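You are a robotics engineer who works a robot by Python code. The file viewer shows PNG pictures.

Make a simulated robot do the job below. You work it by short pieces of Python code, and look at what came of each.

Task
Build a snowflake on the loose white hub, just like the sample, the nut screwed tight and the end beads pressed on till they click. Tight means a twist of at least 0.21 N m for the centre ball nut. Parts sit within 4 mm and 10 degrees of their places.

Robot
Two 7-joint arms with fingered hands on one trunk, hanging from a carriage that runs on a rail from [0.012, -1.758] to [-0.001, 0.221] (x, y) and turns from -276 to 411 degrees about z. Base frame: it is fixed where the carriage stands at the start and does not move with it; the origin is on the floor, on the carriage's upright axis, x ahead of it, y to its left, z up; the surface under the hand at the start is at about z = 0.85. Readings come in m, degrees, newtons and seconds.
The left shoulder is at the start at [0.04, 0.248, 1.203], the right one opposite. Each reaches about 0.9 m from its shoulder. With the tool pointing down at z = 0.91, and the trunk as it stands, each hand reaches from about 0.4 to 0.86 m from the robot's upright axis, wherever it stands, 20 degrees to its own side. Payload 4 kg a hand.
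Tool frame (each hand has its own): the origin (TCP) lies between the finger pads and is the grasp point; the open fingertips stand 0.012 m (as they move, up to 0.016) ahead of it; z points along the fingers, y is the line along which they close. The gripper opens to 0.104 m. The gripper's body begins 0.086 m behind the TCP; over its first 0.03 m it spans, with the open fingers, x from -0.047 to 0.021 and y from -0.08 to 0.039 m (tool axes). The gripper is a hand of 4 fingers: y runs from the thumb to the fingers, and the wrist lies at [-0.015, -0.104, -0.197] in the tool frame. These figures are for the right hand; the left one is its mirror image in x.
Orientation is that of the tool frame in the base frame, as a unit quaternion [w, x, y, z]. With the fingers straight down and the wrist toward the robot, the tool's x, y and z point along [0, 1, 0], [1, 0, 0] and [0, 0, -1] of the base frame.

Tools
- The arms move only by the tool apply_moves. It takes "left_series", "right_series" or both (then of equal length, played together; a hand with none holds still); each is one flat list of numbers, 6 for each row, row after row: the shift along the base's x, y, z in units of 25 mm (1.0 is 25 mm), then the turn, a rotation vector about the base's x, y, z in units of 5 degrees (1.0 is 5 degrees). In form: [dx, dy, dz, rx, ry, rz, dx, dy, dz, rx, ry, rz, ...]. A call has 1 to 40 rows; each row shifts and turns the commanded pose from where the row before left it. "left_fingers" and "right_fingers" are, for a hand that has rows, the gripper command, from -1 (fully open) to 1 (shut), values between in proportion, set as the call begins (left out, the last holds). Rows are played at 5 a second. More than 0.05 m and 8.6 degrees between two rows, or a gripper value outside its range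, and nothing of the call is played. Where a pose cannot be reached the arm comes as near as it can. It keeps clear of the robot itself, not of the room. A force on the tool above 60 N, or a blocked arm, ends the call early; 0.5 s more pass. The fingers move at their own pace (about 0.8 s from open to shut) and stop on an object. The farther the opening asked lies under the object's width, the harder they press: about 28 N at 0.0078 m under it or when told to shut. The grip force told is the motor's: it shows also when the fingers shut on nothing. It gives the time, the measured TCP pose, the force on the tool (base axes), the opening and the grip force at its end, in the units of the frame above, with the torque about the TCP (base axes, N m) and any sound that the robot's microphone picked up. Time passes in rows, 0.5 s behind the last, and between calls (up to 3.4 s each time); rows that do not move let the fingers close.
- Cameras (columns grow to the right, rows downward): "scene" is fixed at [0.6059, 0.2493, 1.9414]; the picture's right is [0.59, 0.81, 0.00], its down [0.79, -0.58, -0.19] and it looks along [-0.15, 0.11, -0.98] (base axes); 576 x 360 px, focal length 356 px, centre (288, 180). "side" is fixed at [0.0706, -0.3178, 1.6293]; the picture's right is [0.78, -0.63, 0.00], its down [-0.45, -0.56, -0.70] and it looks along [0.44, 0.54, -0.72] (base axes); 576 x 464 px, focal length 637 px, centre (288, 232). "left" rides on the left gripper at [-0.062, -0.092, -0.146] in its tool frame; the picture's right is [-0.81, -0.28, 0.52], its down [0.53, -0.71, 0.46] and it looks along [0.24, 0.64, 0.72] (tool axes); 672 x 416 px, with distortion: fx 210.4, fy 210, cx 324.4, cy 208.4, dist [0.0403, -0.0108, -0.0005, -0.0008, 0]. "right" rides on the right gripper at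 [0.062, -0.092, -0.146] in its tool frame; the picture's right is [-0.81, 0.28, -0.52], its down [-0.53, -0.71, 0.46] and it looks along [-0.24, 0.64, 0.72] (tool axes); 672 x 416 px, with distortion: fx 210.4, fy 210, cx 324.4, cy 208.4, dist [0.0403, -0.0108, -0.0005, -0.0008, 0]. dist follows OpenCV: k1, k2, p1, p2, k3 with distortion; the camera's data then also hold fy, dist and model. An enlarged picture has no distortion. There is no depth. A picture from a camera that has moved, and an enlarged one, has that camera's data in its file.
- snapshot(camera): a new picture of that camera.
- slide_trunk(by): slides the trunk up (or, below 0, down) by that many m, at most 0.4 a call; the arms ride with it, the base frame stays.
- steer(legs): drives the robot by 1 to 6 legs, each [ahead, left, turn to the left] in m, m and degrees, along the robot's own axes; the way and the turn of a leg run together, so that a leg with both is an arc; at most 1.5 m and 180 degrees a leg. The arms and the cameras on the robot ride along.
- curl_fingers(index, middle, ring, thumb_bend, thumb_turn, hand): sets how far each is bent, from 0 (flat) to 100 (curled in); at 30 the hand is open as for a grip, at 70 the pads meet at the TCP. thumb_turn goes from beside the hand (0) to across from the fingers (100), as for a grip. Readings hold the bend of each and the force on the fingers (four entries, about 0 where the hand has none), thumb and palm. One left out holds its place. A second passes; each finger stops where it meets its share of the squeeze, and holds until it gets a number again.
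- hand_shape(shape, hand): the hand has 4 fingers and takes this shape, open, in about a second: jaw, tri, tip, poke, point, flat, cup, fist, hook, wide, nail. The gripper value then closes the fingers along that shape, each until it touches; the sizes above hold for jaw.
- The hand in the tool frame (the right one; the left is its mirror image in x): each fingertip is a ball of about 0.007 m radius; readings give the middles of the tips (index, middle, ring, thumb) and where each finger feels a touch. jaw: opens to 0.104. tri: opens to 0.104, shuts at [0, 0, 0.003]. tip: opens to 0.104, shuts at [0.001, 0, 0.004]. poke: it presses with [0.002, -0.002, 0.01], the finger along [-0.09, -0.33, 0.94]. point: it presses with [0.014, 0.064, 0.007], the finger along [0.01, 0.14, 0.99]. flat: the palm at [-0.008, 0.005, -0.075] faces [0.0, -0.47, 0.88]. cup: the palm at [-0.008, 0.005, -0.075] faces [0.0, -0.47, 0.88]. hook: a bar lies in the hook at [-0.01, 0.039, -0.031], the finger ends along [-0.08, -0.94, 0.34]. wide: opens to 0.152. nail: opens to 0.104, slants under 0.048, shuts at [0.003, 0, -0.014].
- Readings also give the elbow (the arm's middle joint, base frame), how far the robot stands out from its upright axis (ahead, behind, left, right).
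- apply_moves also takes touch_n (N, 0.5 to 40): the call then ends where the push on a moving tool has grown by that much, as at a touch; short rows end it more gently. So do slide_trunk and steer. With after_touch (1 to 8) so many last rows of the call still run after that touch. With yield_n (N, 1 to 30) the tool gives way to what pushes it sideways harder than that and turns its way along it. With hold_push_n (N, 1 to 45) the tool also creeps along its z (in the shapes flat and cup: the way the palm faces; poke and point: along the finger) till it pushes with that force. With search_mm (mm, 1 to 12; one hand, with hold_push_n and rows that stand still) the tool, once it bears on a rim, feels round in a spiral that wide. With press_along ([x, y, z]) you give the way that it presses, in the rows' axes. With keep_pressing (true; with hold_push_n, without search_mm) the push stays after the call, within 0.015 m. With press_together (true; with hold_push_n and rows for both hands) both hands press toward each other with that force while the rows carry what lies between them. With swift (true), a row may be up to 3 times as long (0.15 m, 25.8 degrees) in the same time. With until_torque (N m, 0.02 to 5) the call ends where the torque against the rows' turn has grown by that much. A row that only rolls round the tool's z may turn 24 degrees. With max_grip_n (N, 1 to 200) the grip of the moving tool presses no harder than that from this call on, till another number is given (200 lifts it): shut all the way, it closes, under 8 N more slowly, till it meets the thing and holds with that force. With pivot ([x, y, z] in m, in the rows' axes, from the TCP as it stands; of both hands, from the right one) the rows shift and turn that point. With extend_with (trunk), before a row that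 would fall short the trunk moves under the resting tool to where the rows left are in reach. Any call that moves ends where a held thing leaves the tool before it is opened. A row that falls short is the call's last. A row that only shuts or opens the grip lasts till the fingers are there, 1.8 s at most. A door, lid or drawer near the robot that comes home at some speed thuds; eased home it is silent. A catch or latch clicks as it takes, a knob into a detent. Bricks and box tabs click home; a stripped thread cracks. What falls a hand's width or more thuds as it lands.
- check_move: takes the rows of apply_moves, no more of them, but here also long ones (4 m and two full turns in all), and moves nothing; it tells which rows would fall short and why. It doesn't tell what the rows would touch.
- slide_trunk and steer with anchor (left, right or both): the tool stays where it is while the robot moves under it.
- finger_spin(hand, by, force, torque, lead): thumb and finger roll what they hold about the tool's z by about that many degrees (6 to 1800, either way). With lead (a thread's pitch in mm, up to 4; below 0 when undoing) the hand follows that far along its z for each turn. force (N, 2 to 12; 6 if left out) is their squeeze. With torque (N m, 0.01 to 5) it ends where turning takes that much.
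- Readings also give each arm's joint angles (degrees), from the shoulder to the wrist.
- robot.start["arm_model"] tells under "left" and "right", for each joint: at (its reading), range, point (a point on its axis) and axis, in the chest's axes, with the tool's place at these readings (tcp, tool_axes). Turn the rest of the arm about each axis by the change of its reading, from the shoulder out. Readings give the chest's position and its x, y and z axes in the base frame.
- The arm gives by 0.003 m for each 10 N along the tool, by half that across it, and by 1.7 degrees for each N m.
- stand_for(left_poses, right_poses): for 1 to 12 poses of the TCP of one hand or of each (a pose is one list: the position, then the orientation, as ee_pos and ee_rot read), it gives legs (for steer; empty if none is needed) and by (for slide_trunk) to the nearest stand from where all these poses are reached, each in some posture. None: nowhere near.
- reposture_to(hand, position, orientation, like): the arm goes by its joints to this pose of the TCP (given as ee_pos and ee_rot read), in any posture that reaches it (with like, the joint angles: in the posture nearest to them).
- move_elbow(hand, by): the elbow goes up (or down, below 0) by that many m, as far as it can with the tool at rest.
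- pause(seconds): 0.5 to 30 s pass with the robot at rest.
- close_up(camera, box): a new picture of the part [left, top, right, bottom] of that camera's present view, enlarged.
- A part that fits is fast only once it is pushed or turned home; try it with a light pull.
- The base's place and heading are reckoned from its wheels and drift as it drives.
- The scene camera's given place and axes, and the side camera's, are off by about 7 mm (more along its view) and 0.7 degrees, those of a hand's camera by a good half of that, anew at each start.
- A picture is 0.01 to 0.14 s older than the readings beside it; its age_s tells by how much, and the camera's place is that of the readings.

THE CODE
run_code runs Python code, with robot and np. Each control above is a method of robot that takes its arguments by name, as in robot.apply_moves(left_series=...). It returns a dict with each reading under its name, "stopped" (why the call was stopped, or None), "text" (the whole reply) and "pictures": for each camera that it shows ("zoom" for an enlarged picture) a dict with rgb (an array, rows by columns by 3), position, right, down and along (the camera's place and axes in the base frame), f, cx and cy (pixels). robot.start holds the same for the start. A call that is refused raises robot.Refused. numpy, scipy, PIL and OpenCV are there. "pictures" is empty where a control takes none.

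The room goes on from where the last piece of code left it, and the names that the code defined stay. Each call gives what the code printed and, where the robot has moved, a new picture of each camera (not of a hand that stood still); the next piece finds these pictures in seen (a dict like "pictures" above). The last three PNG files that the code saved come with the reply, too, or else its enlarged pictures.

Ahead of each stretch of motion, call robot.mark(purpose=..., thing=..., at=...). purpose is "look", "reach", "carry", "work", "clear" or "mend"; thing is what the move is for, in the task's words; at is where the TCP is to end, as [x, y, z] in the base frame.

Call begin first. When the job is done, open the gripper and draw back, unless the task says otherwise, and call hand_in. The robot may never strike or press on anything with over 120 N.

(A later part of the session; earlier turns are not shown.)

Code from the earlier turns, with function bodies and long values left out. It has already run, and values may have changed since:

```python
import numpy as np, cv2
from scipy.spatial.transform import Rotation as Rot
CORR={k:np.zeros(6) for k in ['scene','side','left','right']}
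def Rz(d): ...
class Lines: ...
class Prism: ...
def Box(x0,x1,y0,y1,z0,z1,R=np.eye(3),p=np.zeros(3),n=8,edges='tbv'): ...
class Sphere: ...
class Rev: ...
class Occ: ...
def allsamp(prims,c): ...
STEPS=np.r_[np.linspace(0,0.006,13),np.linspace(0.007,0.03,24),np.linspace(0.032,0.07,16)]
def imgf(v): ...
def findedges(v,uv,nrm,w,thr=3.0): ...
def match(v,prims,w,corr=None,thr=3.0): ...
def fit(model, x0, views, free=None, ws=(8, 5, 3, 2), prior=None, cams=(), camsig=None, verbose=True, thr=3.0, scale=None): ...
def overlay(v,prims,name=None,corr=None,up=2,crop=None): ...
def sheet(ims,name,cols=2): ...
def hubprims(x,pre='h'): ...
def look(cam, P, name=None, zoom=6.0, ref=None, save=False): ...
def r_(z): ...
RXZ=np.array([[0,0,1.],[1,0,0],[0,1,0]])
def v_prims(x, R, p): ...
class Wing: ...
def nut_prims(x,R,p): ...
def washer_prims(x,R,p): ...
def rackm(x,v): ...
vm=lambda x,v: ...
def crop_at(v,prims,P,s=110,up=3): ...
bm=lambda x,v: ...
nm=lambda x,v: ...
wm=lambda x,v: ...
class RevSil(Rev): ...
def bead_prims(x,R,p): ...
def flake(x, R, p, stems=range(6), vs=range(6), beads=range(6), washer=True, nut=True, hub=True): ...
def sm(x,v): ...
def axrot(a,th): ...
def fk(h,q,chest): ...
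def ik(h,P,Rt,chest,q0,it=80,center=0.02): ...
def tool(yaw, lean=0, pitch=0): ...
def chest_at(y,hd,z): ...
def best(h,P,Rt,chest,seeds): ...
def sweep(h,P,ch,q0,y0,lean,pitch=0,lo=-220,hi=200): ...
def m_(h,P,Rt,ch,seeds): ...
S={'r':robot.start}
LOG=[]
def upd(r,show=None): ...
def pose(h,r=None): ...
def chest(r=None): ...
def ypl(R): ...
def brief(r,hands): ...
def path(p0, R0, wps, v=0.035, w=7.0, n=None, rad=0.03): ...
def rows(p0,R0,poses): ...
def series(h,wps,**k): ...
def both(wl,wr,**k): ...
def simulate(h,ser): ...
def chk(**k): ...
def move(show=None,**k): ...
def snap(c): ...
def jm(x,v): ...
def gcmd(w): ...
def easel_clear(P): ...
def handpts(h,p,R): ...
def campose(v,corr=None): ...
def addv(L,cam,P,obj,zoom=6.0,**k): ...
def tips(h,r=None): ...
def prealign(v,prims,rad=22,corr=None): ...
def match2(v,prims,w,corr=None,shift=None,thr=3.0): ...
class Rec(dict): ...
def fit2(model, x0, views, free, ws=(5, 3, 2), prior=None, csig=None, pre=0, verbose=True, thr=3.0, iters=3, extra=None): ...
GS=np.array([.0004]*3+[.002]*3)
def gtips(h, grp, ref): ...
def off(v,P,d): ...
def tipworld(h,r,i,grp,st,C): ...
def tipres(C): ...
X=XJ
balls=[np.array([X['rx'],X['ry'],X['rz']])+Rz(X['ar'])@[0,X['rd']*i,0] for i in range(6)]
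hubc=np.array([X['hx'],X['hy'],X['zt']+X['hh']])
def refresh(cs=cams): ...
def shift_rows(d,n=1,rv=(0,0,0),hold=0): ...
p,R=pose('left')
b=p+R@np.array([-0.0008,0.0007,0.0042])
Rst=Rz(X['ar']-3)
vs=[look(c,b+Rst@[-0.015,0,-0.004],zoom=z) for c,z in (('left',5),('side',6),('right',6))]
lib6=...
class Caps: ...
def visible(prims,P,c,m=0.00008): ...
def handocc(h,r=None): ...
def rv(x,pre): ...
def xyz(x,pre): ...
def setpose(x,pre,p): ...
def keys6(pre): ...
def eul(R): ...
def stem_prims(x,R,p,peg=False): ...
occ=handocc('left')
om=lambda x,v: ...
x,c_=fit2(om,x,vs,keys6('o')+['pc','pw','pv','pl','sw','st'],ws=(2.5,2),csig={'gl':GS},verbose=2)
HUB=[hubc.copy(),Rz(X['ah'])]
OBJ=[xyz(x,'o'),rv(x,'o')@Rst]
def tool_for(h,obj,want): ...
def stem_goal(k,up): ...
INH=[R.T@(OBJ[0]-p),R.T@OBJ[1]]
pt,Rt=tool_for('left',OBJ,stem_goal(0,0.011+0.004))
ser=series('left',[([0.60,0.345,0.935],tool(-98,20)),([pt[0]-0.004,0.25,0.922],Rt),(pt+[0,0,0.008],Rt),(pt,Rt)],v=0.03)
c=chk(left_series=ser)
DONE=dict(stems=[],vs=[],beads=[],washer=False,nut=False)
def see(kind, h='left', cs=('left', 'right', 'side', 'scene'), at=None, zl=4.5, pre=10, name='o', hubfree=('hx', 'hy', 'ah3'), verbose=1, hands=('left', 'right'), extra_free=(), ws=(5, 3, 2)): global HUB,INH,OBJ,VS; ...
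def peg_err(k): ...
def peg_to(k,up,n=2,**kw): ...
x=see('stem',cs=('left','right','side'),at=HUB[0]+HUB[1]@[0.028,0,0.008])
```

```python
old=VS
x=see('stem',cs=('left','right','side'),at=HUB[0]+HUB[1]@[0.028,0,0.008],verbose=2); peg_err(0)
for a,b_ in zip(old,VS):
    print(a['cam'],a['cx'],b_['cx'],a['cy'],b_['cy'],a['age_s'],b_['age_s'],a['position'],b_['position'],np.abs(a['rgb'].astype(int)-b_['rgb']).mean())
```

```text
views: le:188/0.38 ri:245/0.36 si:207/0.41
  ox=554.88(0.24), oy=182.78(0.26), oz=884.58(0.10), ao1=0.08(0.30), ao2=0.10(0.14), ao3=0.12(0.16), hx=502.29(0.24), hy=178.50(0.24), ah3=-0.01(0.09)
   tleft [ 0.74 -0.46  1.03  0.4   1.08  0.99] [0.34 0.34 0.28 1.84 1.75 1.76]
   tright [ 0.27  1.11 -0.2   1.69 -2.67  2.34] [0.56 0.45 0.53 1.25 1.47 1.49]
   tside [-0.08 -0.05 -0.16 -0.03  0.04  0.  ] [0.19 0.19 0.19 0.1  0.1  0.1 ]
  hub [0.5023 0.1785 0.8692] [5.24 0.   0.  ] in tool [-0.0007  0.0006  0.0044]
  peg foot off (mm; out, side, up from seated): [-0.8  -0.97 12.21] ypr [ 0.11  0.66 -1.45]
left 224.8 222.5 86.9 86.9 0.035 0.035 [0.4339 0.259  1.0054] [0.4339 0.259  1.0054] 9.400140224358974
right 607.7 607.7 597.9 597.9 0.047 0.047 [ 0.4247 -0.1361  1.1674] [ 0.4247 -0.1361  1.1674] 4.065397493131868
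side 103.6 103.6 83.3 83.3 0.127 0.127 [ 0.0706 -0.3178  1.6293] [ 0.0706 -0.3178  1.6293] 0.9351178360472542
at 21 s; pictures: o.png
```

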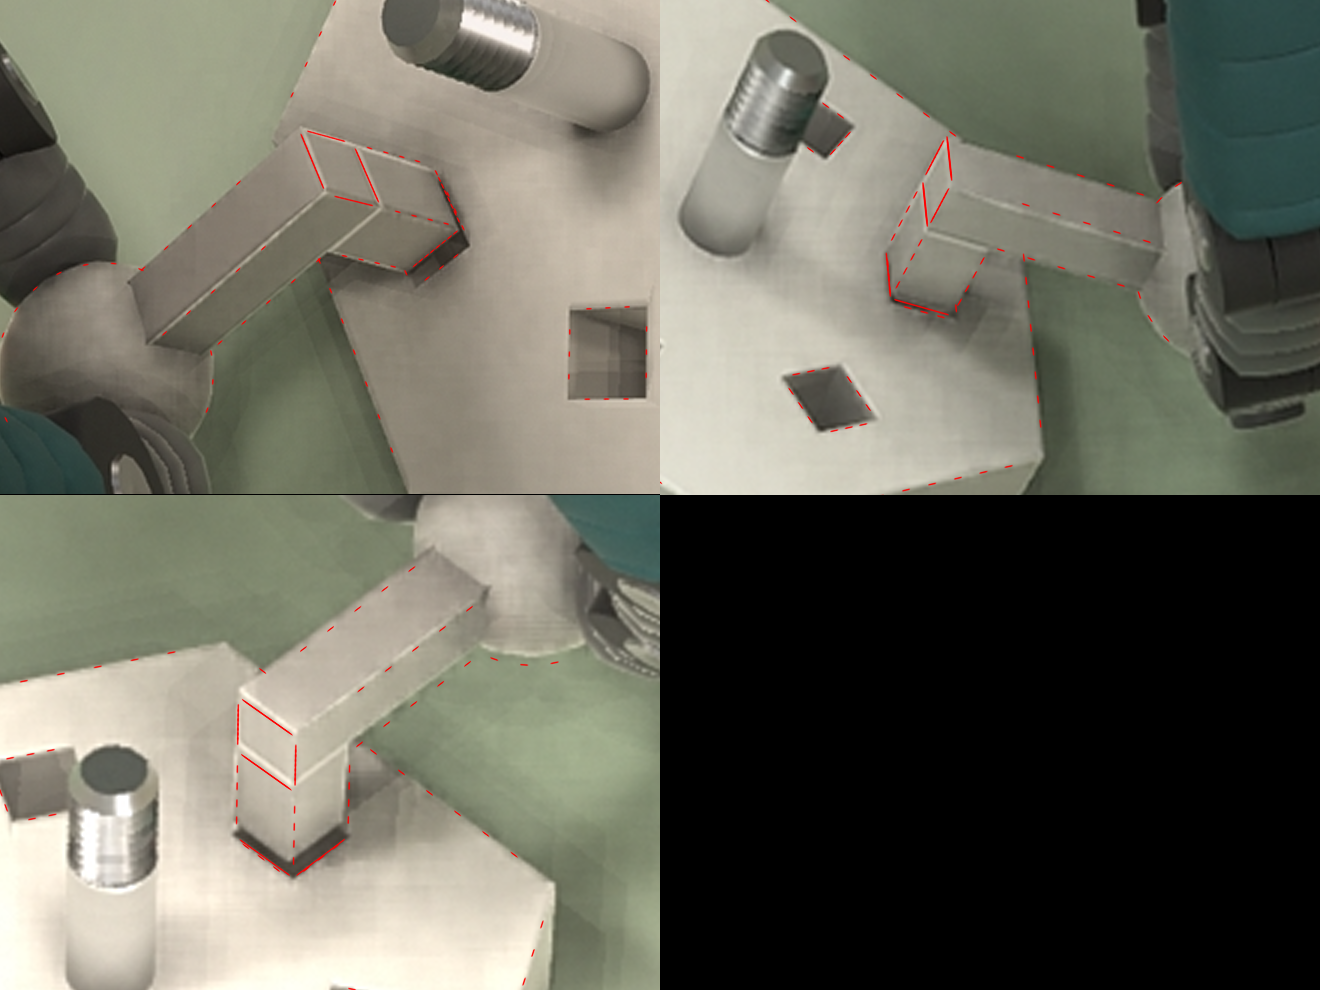

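```python
r=upd(robot.pause(seconds=0.6),'left')
x=see('stem',cs=('left','right','side'),at=HUB[0]+HUB[1]@[0.028,0,0.008],verbose=2); peg_err(0)
```

```text
left t 22.0 stop: None pos [0.554  0.1833 0.8892] yaw/lean/pitch [-81.37  19.5   -0.09] F [-0.1, 1.0, -0.6] M [-0.04, 0.03, 0.01] w 0.0155 g 12.4 ff [9.9, 0.0, 0.1, 0.1, 10.0, 0.0] elbow [0.3282, 0.5869, 1.0097] q [19.8, 51.0, -28.8, 120.2, 49.2, -63.7, -20.2]
   | left_mean force: [-0.29, -0.05, -0.04] | left_touch: [[0.0005, 0.0101, 0.0049], -, -, [-0.0012, -0.0085, 0.0036]] | right_mean force: [0.21, -0.04, -0.23]
 views: le:186/0.27 ri:247/0.26 si:210/0.24
  ox=554.81(0.24), oy=182.34(0.26), oz=884.54(0.09), ao1=1.45(0.34), ao2=-0.51(0.12), ao3=0.15(0.15), hx=502.27(0.24), hy=178.50(0.24), ah3=-0.09(0.09)
   tleft [ 0.68 -0.5   1.14  1.91  0.03 -1.56] [0.34 0.34 0.28 1.82 1.73 1.74]
   tright [ 0.48  0.84 -0.04  1.87 -0.9   1.2 ] [0.56 0.44 0.53 1.25 1.39 1.42]
   tside [-0.09 -0.03 -0.13 -0.03  0.04  0.01] [0.19 0.19 0.19 0.1  0.1  0.1 ]
  hub [0.5023 0.1785 0.8692] [5.15 0.   0.  ] in tool [-0.0009  0.0011  0.0046]
  peg foot off (mm; out, side, up from seated): [-0.73 -1.1  11.83] ypr [ 0.36  0.01 -0.06]
at 22 s; pictures: scene, side, o.png
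```

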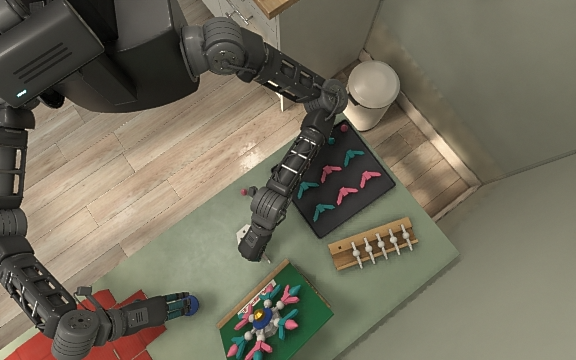

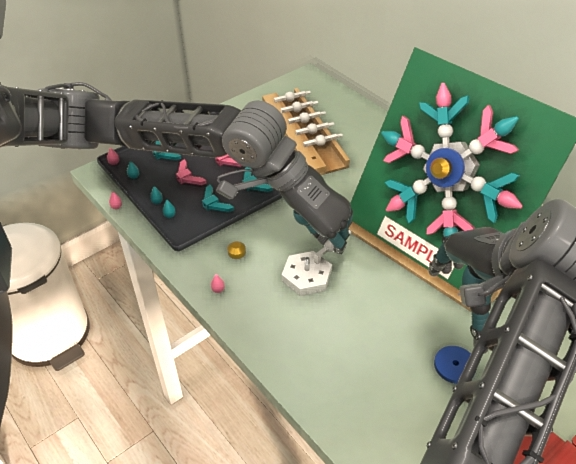

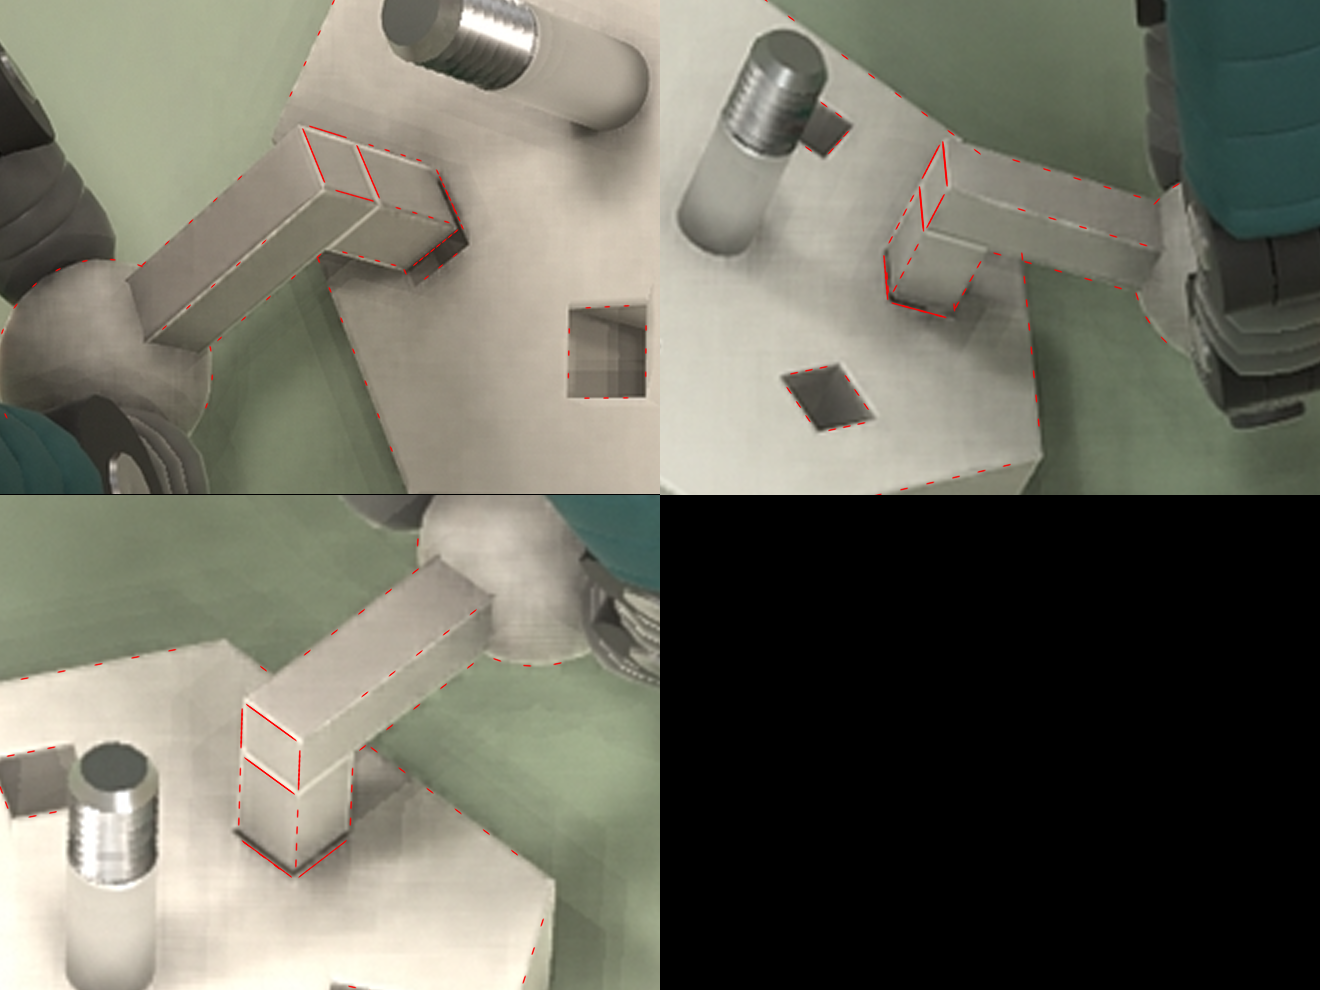

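```python
def peg_to(k,up,n=1,hold=2,**kw):
    e=peg_err(k); Rk=stem_goal(k,0)[1]
    d=Rk@(np.array([0,0,up])-e)
    rvv=np.degrees(Rot.from_matrix(Rk@OBJ[1].T).as_rotvec())
    if np.linalg.norm(rvv)<0.8: rvv=np.zeros(3)
    foot=OBJ[0]+OBJ[1]@[X['pc'],0,-0.0035-X['pl']]
    G=Rot.from_rotvec(np.radians(rvv)).as_matrix(); p=pose('left')[0]
    d=d+(G@(p-foot)-(p-foot))
    return move(left_series=shift_rows(d,n,rvv,hold),**kw)
r=peg_to(0,0.0118)
x=see('stem',cs=('left','right','side'),at=HUB[0]+HUB[1]@[0.028,0,0.008]); peg_err(0)
```

```text
peg foot off (mm; out, side, up from seated): [-0.73 -1.1  11.83] ypr [ 0.36  0.01 -0.06]
left t 22.7 stop: None pos [0.5547 0.1851 0.8891] yaw/lean/pitch [-81.37  19.5   -0.09] F [0.8, -0.2, -0.1] M [0.02, 0.0, 0.0] w 0.0155 g 11.9 ff [9.9, 0.1, 0.0, 0.1, 10.0, 0.0] elbow [0.3303, 0.591, 1.0099] q [19.5, 51.2, -28.7, 120.3, 49.3, -63.5, -20.3]
   | left joints allow a turn about the tool's z of: [190.0, -150.0] | left_mean force: [0.46, 0.38, 0.44] | left_touch: [[0.0003, 0.0109, 0.0047], -, -, [-0.0009, -0.0097, 0.0046]] | right_mean force: [-0.44, 0.08, -0.09]
 views: le:184/0.34 ri:237/0.24 si:206/0.26
  ox=554.40(0.24), oy=183.67(0.26), oz=883.52(0.09), ao1=0.93(0.33), ao2=0.36(0.13), ao3=-0.05(0.15), hx=501.87(0.24), hy=178.54(0.24), ah3=0.07(0.09)
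  hub [0.5019 0.1785 0.8692] [5.22 0.   0.  ] in tool [-0.0023  0.0014  0.0051]
  peg foot off (mm; out, side, up from seated): [-0.7   0.43 10.95] ypr [0.24 0.28 0.9 ]
at 23 s; pictures: scene, side, o.png
```

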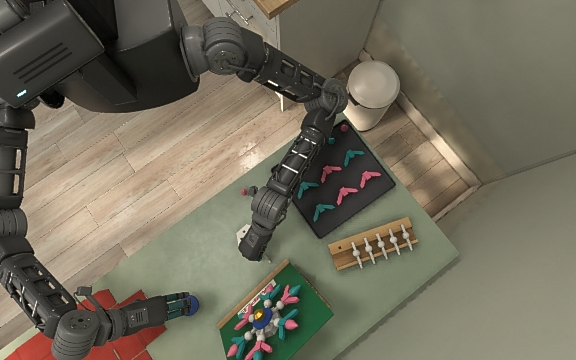

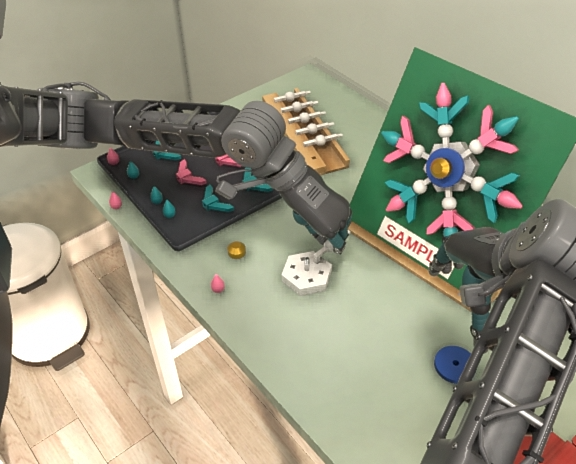

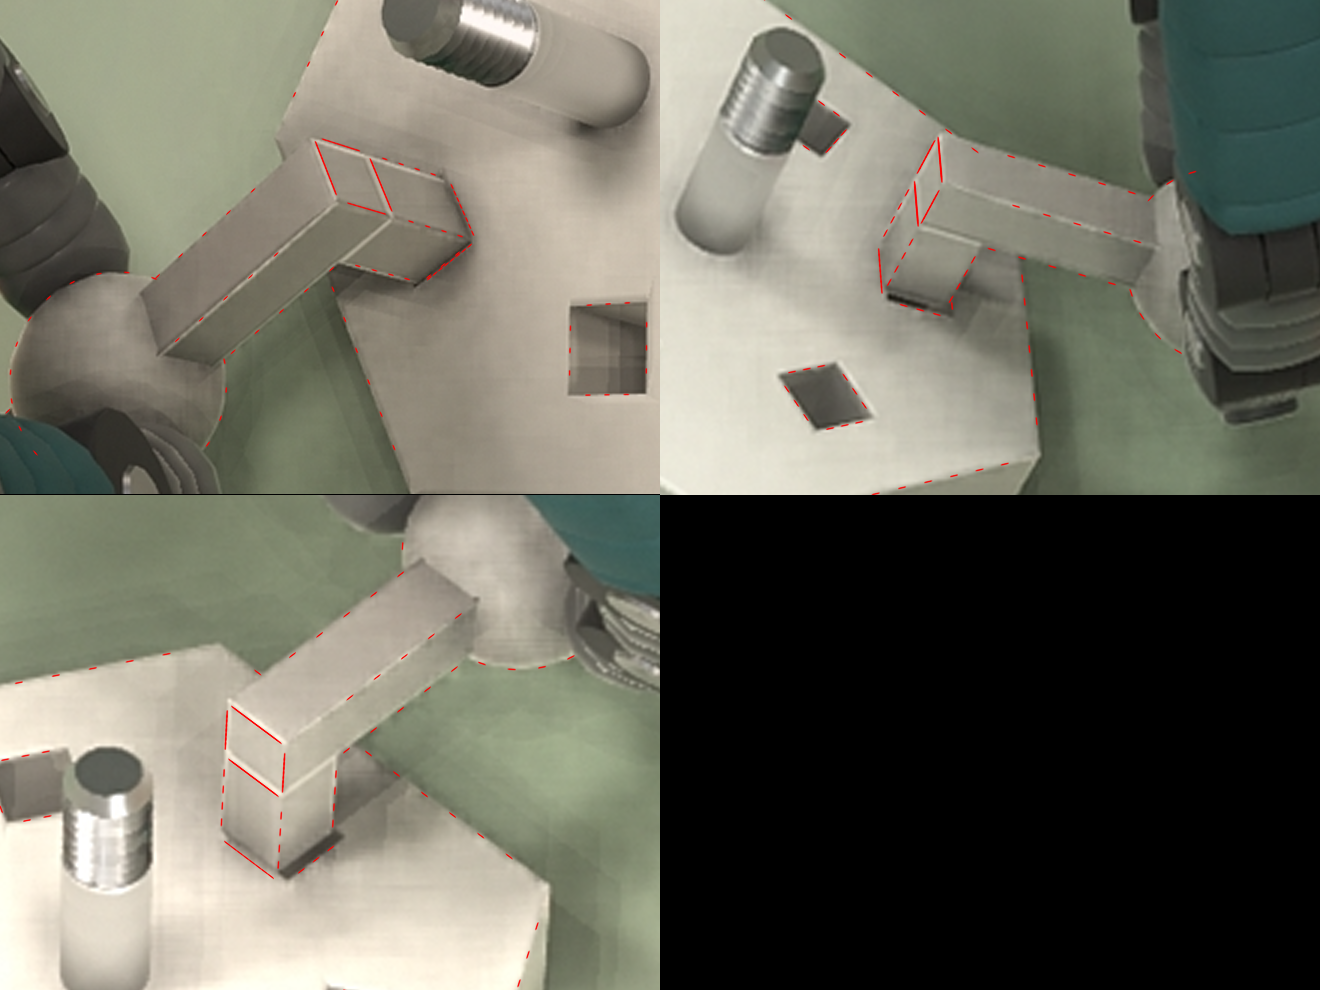

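```python
def rect(v,l=290,t=205,w=95,h=65,s=10):
    # resample a zoom of the hand camera on a fixed pinhole grid
    u,vv_=np.meshgrid(l+np.arange(w*s)/s,t+np.arange(h*s)/s)
    x_=(u-324.4)/210.4*v['f']+v['cx']-0.5; y_=(vv_-208.4)/210.4*v['f']+v['cy']-0.5
    return cv2.remap(v['rgb'],x_.astype(np.float32),y_.astype(np.float32),cv2.INTER_CUBIC)
a=rect(old[0]);b_=rect(VS[0]);c0=rect(vs[0])
g=lambda i:cv2.cvtColor(i,cv2.COLOR_RGB2GRAY)
sheet([np.dstack([g(a),g(b_),g(b_)]),np.dstack([g(c0),g(b_),g(b_)])],'o',1)
for r_ in LOG[-6:]:
    p_,R_,pts,_=fk('left',np.array(r_['left_joint angles']),chest(r_)); print(r_['t'],r_['left_ee_pos'],p_,r_['chest position'],r_['trunk travel left (down, up)'])
```

```text
16.1 [0.7174, 0.37, 0.8789] [0.7174 0.3699 0.8791] [-0.0014, 0.1979, 1.204] [-0.325, 0.438]
17.7 [0.7193, 0.3692, 0.9098] [0.719  0.3676 0.909 ] [-0.0014, 0.1978, 1.204] [-0.325, 0.438]
20.7 [0.5536, 0.187, 0.8939] [0.554  0.1877 0.8932] [-0.0015, 0.1994, 1.2023] [-0.325, 0.438]
21.4 [0.554, 0.1833, 0.889] [0.554  0.1838 0.8891] [-0.0016, 0.1993, 1.2023] [-0.325, 0.438]
22.0 [0.554, 0.1833, 0.8892] [0.5538 0.1836 0.8891] [-0.0015, 0.1993, 1.2023] [-0.325, 0.438]
22.7 [0.5547, 0.1851, 0.8891] [0.553  0.1847 0.888 ] [-0.0015, 0.1993, 1.2023] [-0.325, 0.438]
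at 23 s; pictures: o.png
```

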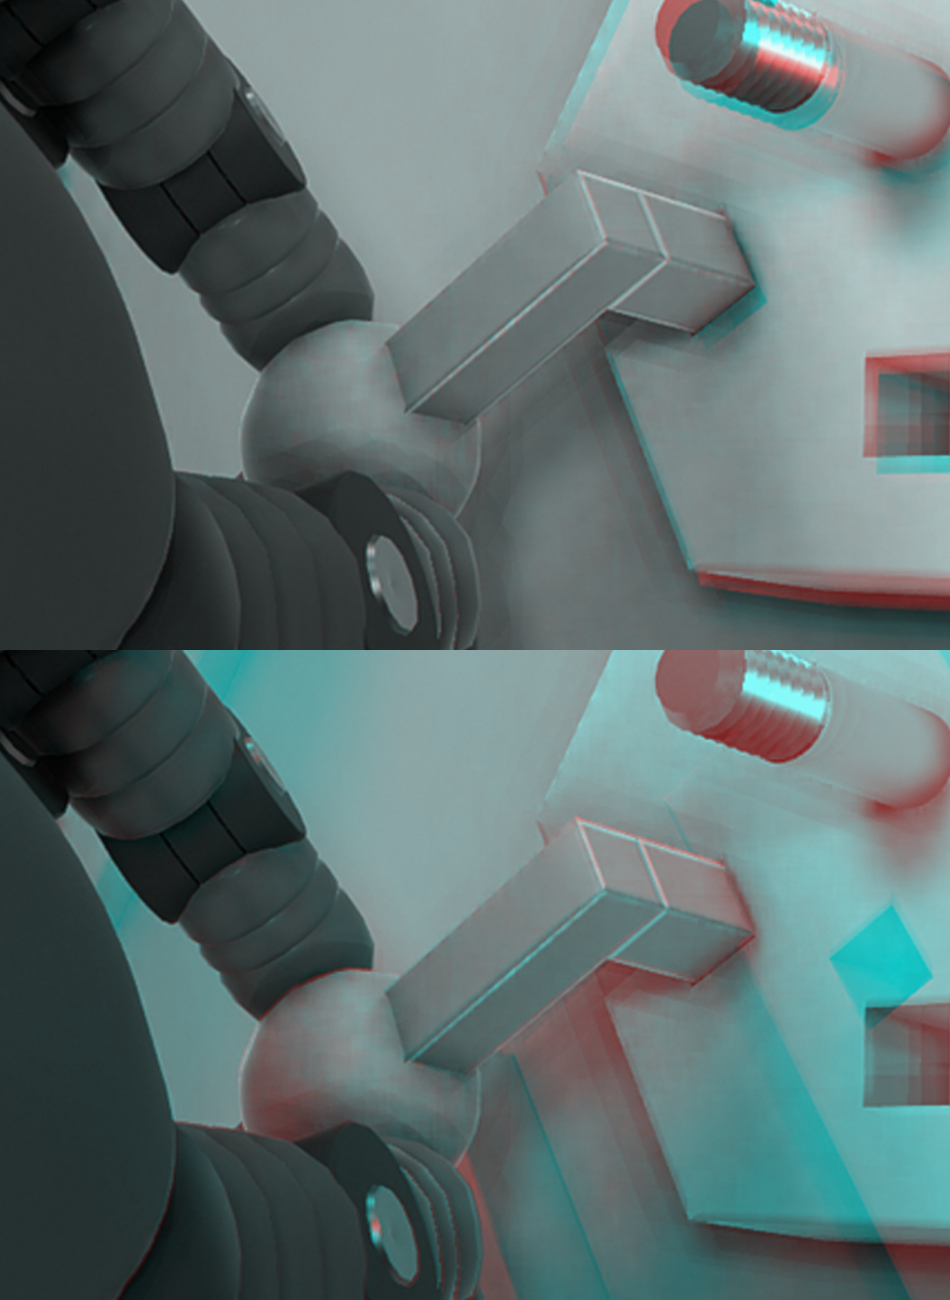

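```python
o_prev=OBJ[0].copy()
r=peg_to(0,0.0112)
x=see('stem',cs=('left','right','side'),at=HUB[0]+HUB[1]@[0.028,0,0.008]); peg_err(0)
print('moved',(OBJ[0]-o_prev)*1000,fk('left',np.array(r['left_joint angles']),chest())[0])
```

```text
peg foot off (mm; out, side, up from seated): [-0.7   0.43 10.95] ypr [0.24 0.28 0.9 ]
left t 23.4 stop: None pos [0.5548 0.1846 0.8892] yaw/lean/pitch [-81.67  19.55  -1.09] F [0.0, -0.1, 0.4] M [-0.02, -0.03, -0.02] w 0.0155 g 12.2 ff [9.9, 0.0, 0.0, 0.0, 10.0, 0.1] elbow [0.33, 0.5924, 1.0093] q [18.8, 51.6, -28.3, 120.3, 49.8, -62.0, -21.0]
   | left joints allow a turn about the tool's z of: [190.0, -150.0] | left_mean force: [-0.45, 0.66, -0.06] | left_touch: [[0.0001, 0.0104, 0.0052], -, -, [-0.0007, -0.0092, 0.0042]] | right_mean force: [-0.56, 0.19, -0.18]
 views: le:167/0.23 ri:229/0.23 si:194/0.23
  ox=554.72(0.24), oy=183.00(0.26), oz=883.58(0.09), ao1=1.13(0.40), ao2=-0.32(0.13), ao3=0.10(0.15), hx=501.94(0.24), hy=178.43(0.24), ah3=-0.03(0.09)
  hub [0.5019 0.1784 0.8692] [5.18 0.   0.  ] in tool [-0.0022  0.0015  0.0052]
  peg foot off (mm; out, side, up from seated): [-0.37  0.18 10.74] ypr [-0.26 -0.23  1.06]
moved [ 0.3182 -0.6692  0.0636] [0.5538 0.1847 0.8876]
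at 23 s; pictures: scene, side, o.png
```

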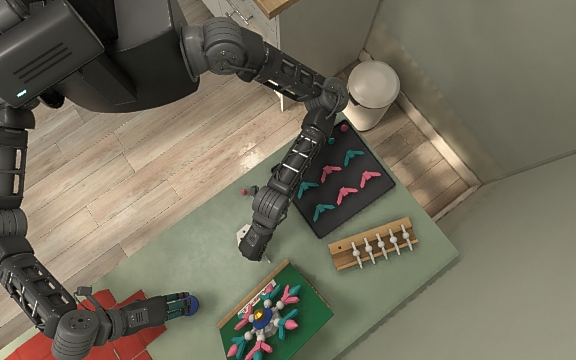

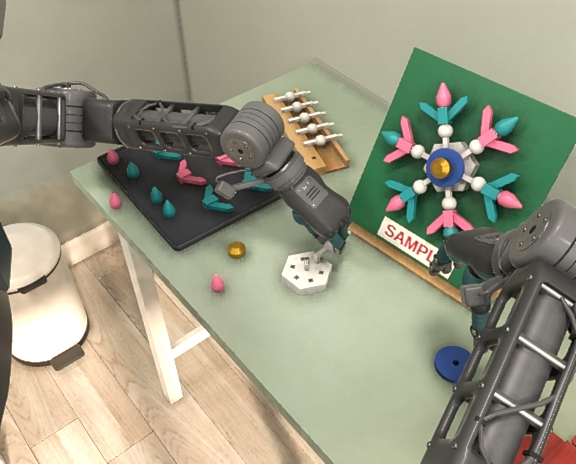

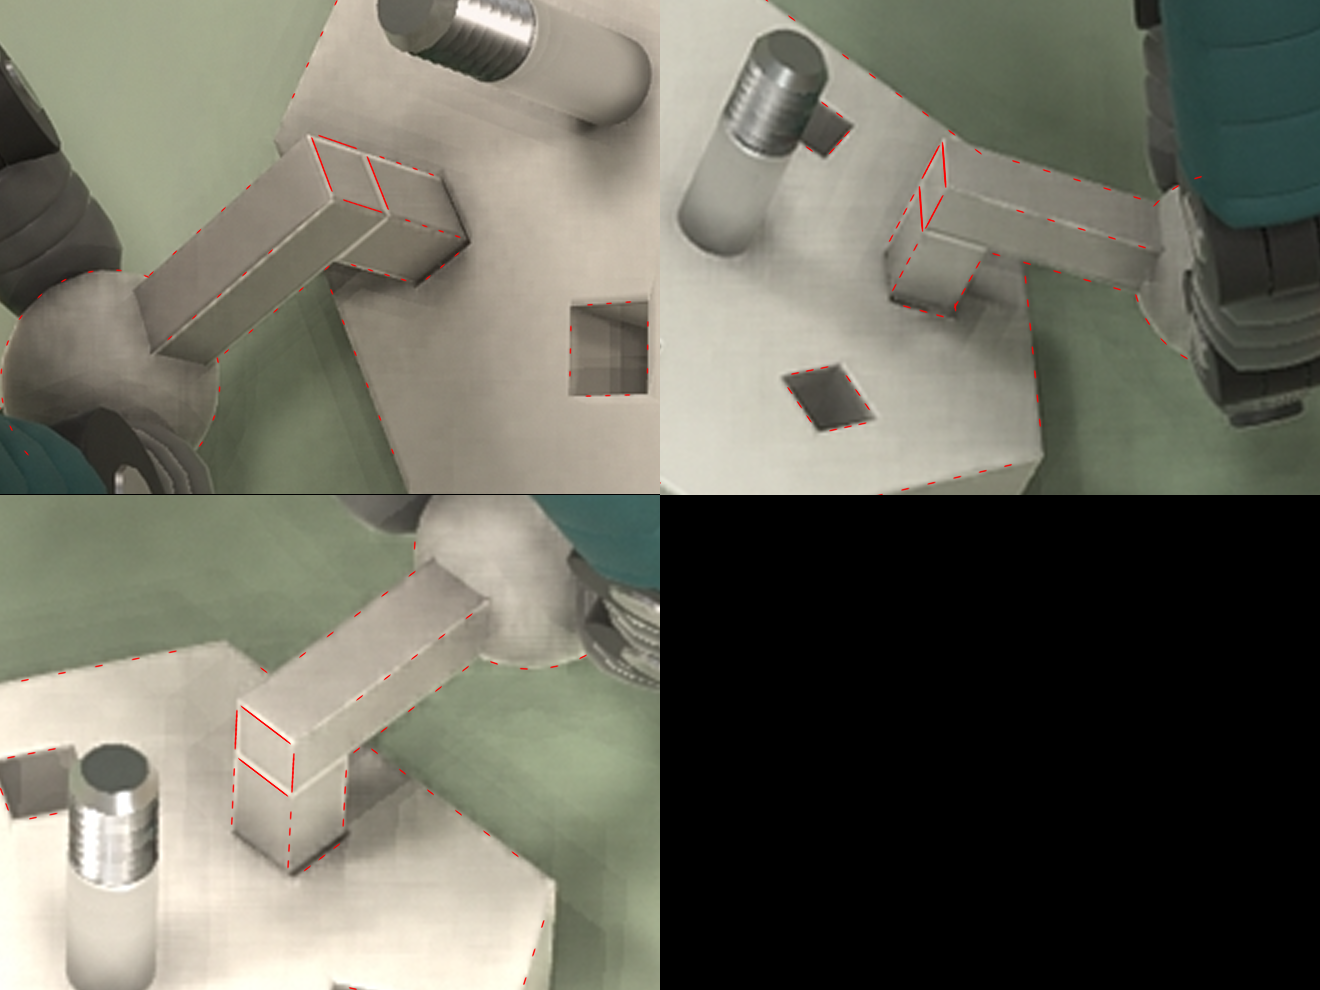

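```python
o_prev=OBJ[0].copy(); Rk=stem_goal(0,0)[1]
r=move(left_series=shift_rows(Rk@[0.0004,-0.0001,-0.0006])+shift_rows([0,0,-0.0035],3,hold=2),touch_n=2.5)
x=see('stem',cs=('left','right','side'),at=HUB[0]+HUB[1]@[0.028,0,0.008]); peg_err(0)
print('moved',(OBJ[0]-o_prev)*1000,fk('left',np.array(r['left_joint angles']),chest())[0])
```

```text
left t 24.8 stop: None pos [0.5551 0.1853 0.8848] yaw/lean/pitch [-81.67  19.55  -1.09] F [0.2, -0.4, 0.3] M [-0.01, 0.0, -0.01] w 0.0153 g 12.1 ff [10.1, 0.0, 0.0, 0.0, 9.9, 0.1] elbow [0.3274, 0.5917, 1.0082] q [18.5, 51.6, -28.4, 120.0, 49.7, -61.6, -21.2]
   | left joints allow a turn about the tool's z of: [190.0, -150.0] | left_mean force: [-0.01, -0.15, 0.07] | left_touch: [[-0.0001, 0.0112, 0.0051], -, -, [-0.001, -0.0087, 0.0042]] | right_mean force: [0.16, 0.39, 0.06]
 views: le:164/0.31 ri:229/0.22 si:194/0.26
  ox=555.52(0.24), oy=183.98(0.26), oz=880.07(0.09), ao1=-0.82(0.48), ao2=0.87(0.14), ao3=0.66(0.15), hx=502.03(0.24), hy=178.70(0.24), ah3=0.17(0.09)
  hub [0.502  0.1787 0.8692] [5.35 0.   0.  ] in tool [-0.0014  0.0013  0.0046]
  peg foot off (mm; out, side, up from seated): [0.17 0.22 7.73] ypr [0.23 0.71 0.33]
moved [ 0.7981  0.983  -3.5072] [0.5541 0.1853 0.8839]
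at 25 s; pictures: scene, left, side, o.png
```

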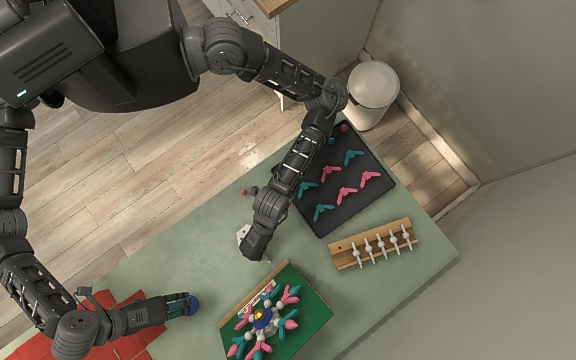

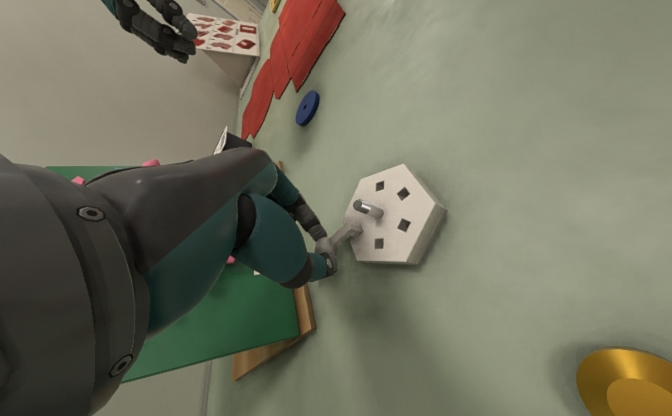

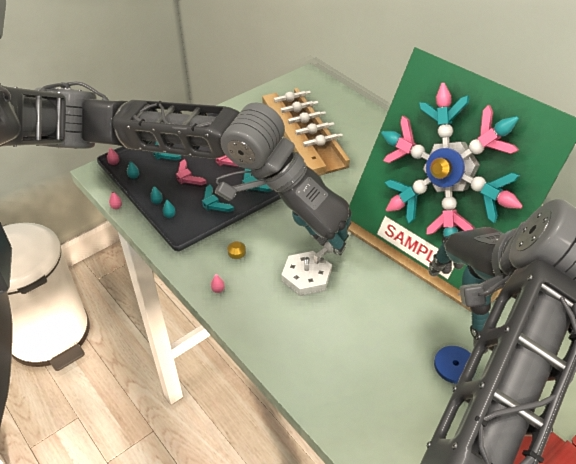

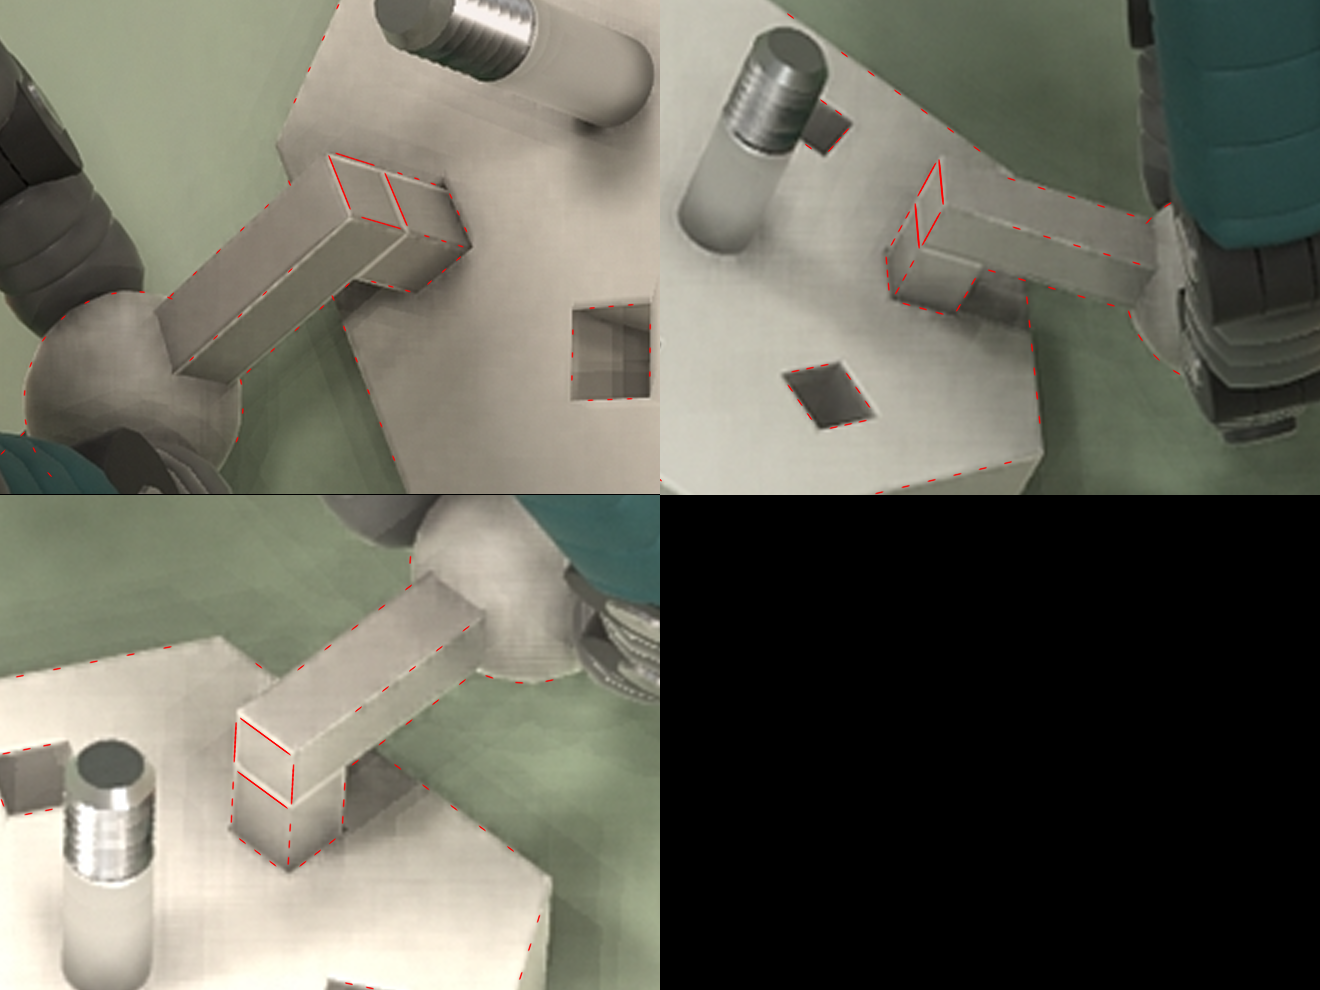

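```python
r=move(left_series=shift_rows([0,-0.0003,-0.0078],4,hold=2),touch_n=2.5)
x=see('stem',cs=('left','right','side'),at=HUB[0]+HUB[1]@[0.028,0,0.008]); peg_err(0)
```

```text
left t 26.2 stop: None pos [0.5552 0.1856 0.8764] yaw/lean/pitch [-81.67  19.55  -1.09] F [-0.1, -0.8, -0.3] M [0.05, -0.02, -0.04] w 0.0153 g 12.0 ff [10.1, 0.0, 0.0, 0.0, 10.0, 0.0] elbow [0.3243, 0.5913, 1.007] q [17.9, 51.5, -28.7, 119.4, 49.1, -60.6, -21.6]
   | left joints allow a turn about the tool's z of: [190.0, -140.0] | left_mean force: [-0.08, -0.01, -0.1] | left_touch: [[-0.0004, 0.0111, 0.0048], -, -, [-0.0011, -0.0093, 0.0034]] | right_mean force: [0.12, 0.26, 0.36]
 views: le:148/0.28 ri:214/0.2 si:182/0.25
  ox=556.10(0.25), oy=184.21(0.26), oz=871.98(0.09), ao1=-0.64(0.72), ao2=0.63(0.15), ao3=-0.60(0.16), hx=502.59(0.24), hy=179.46(0.24), ah3=0.41(0.09)
  hub [0.5026 0.1795 0.8692] [5.77 0.   0.  ] in tool [-0.0008  0.0014  0.0044]
  peg foot off (mm; out, side, up from seated): [-0.02 -0.29  0.01] ypr [-0.79  1.4  -0.26]
at 26 s; pictures: scene, left, side, o.png
```

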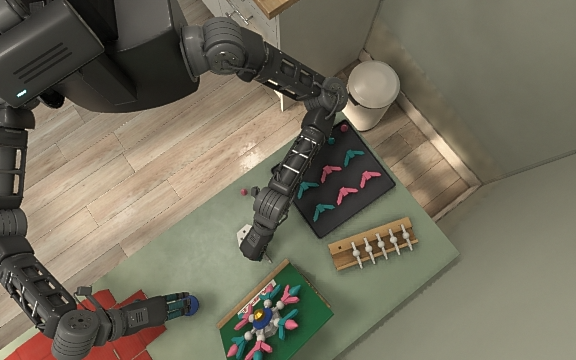

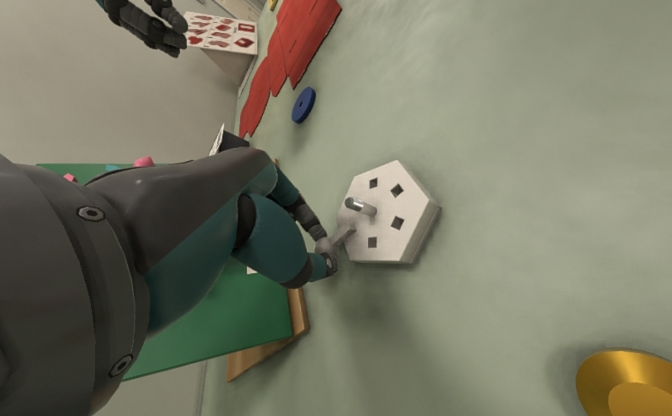

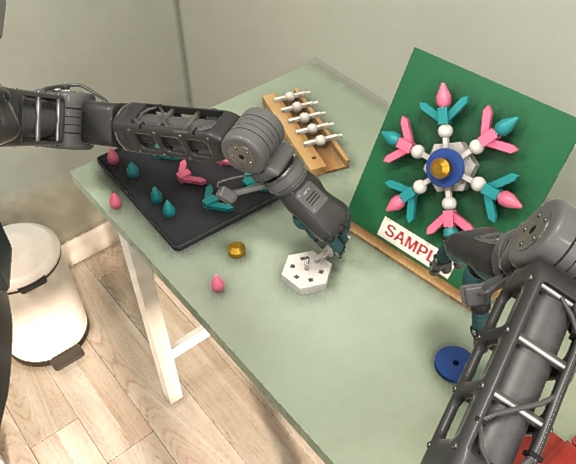

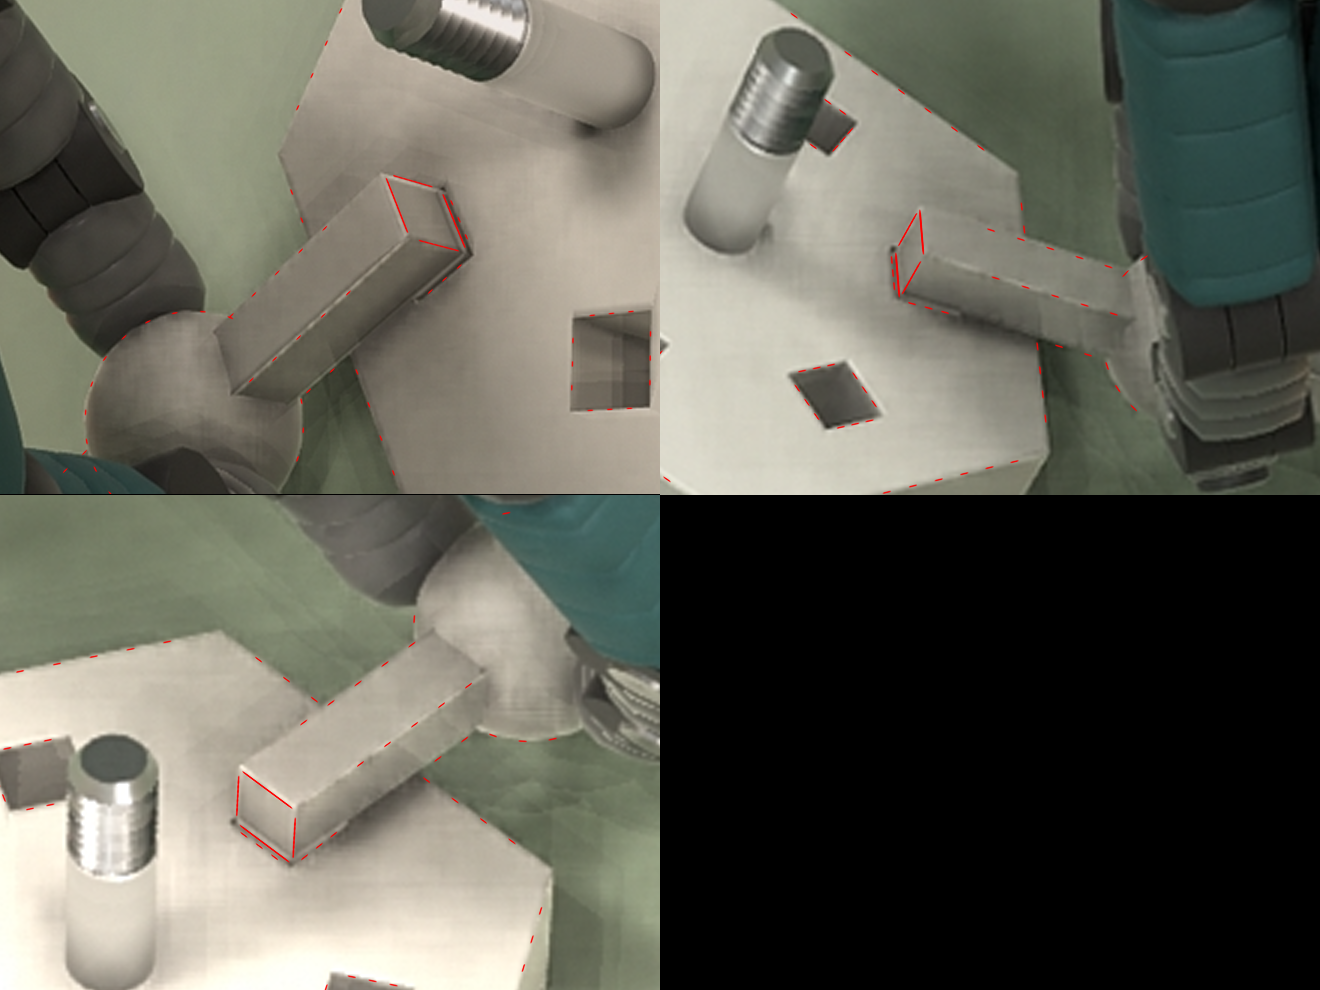

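```python
def tpose(h,key=None):
    p,R=pose(h); g=CORR.get(key or 't'+h,np.zeros(6)); G=Rot.from_rotvec(g[3:]).as_matrix()
    cp=p+R@np.array([-0.062 if h=='left' else 0.062,-0.092,-0.146])
    return cp+G@(p-cp)+g[:3],G@R
pT,RT=tpose('left'); BALL_T=RT.T@(OBJ[0]-pT); print('ball in camera-tied tool frame',BALL_T)
DONE['stems']=[0]
HOLD=[0.]*12
def grasp_pose(i,var='B'):
    R=tool(X['ar']-90,20) if var=='B' else tool(X['ar']+90,-20)
    return balls[i]-R@np.array([-0.0007,0.0008,0.0044]),R
pg,Rg=grasp_pose(1); p,R=pose('left')
robot.mark(purpose='clear',thing='white stem',at=[float(a) for a in p+[0,0,0.03]])
r=move(left_series=[0.]*12,left_fingers=gcmd(0.027),show=[])
robot.mark(purpose='reach',thing='second white stem in the rack',at=[float(a) for a in pg])
ser=series('left',[(p+[0,0,0.035],R),([0.565,0.27,0.935],R),([0.63,0.37,0.935],tool(-100,20)),(pg+[0,0,0.045],Rg),(pg+[0,0,0.02],Rg)],v=0.03,rad=0.02)+HOLD
c=chk(left_series=ser)
if 'short' not in c['text']: r=move(left_series=ser)
def see_rack(i,rest,name='o',h='left'):
    refresh(['left','side'])
    vs=[look('left',balls[i]+Rz(X['ar'])@[-0.008,0.012,0],zoom=3.2)]
    vs[0]['grp']='tleft'; vs[0]['wmul']=1.2; CORR.pop('tleft',None); occ=handocc('left')
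    m=lambda x,v: sum([stem_prims(x,Rz(X['ar']),balls[j]) for j in rest],[])+occ
    x,c_=fit2(m,X,vs,[],ws=(5,3,2),pre=12,csig={'tleft':np.array([.0007]*3+[.003]*3)},verbose=2); CORR.update(c_)
    if name: overlay(vs[0],m(X,vs[0]),name,up=1)
    p,R=tpose('left'); print('  true tool',p,ypl(R),'ball in tool',R.T@(balls[i]-p))
see_rack(1,range(1,6))
p=look('side',HUB[0]+HUB[1]@[0.03,0,0]); overlay(p,flake(X,HUB[1],HUB[0],**DONE),'o2',up=1);
```

```text
ball in camera-tied tool frame [-0.0022  0.0007  0.0041]
left t 27.6 stop: None pos [0.555  0.1855 0.8764] yaw/lean/pitch [-81.67  19.55  -1.09] F [0.2, 0.4, 0.3] M [0.01, -0.02, -0.03] w 0.0262 g 0.0 ff [0.0, 0.0, 0.0, 0.0, 0.0, 0.0] elbow [0.3243, 0.5913, 1.007] q [17.9, 51.5, -28.7, 119.4, 49.1, -60.6, -21.6]
   | left joints allow a turn about the tool's z of: [190.0, -140.0] | left_mean force: [0.01, -0.16, 0.38] | right_mean force: [0.01, 0.09, 0.12]
 check: every row is in reach
left fingertips at the last pose, as now bent (base frame): [[0.726, 0.389, 0.896], [0.723, 0.417, 0.949], [0.737, 0.415, 0.961], [0.739, 0.429, 0.897]]
left t 30.9 stop: None pos [0.7325 0.4099 0.8997] yaw/lean/pitch [-107.34   20.48    0.21] F [-1.0, 0.0, 0.4] M [-0.03, 0.01, 0.0] w 0.0265 g 0.0 ff [0.1, 0.0, 0.0, 0.1, 0.1, 0.0] elbow [0.3669, 0.5986, 1.0644] q [33.6, 57.1, -18.3, 68.3, 95.4, -79.8, -99.3]
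   | left joints allow a turn about the tool's z of: [90.0, -60.0] | left_mean force: [-0.33, 0.4, -0.24] | right_mean force: [0.03, -0.47, -0.19]
 views: le:219/0.28
  
   tleft [ 1.16 -0.05 -0.89  2.43  4.77 -0.1 ] [0.24 0.26 0.3  1.78 1.57 0.96]
  true tool [0.7331 0.4101 0.8982] [-107.36   20.17    0.27] ball in tool [-0.0101  0.0014  0.0215]
at 31 s; pictures: scene, left, side, o.png, o2.png
```

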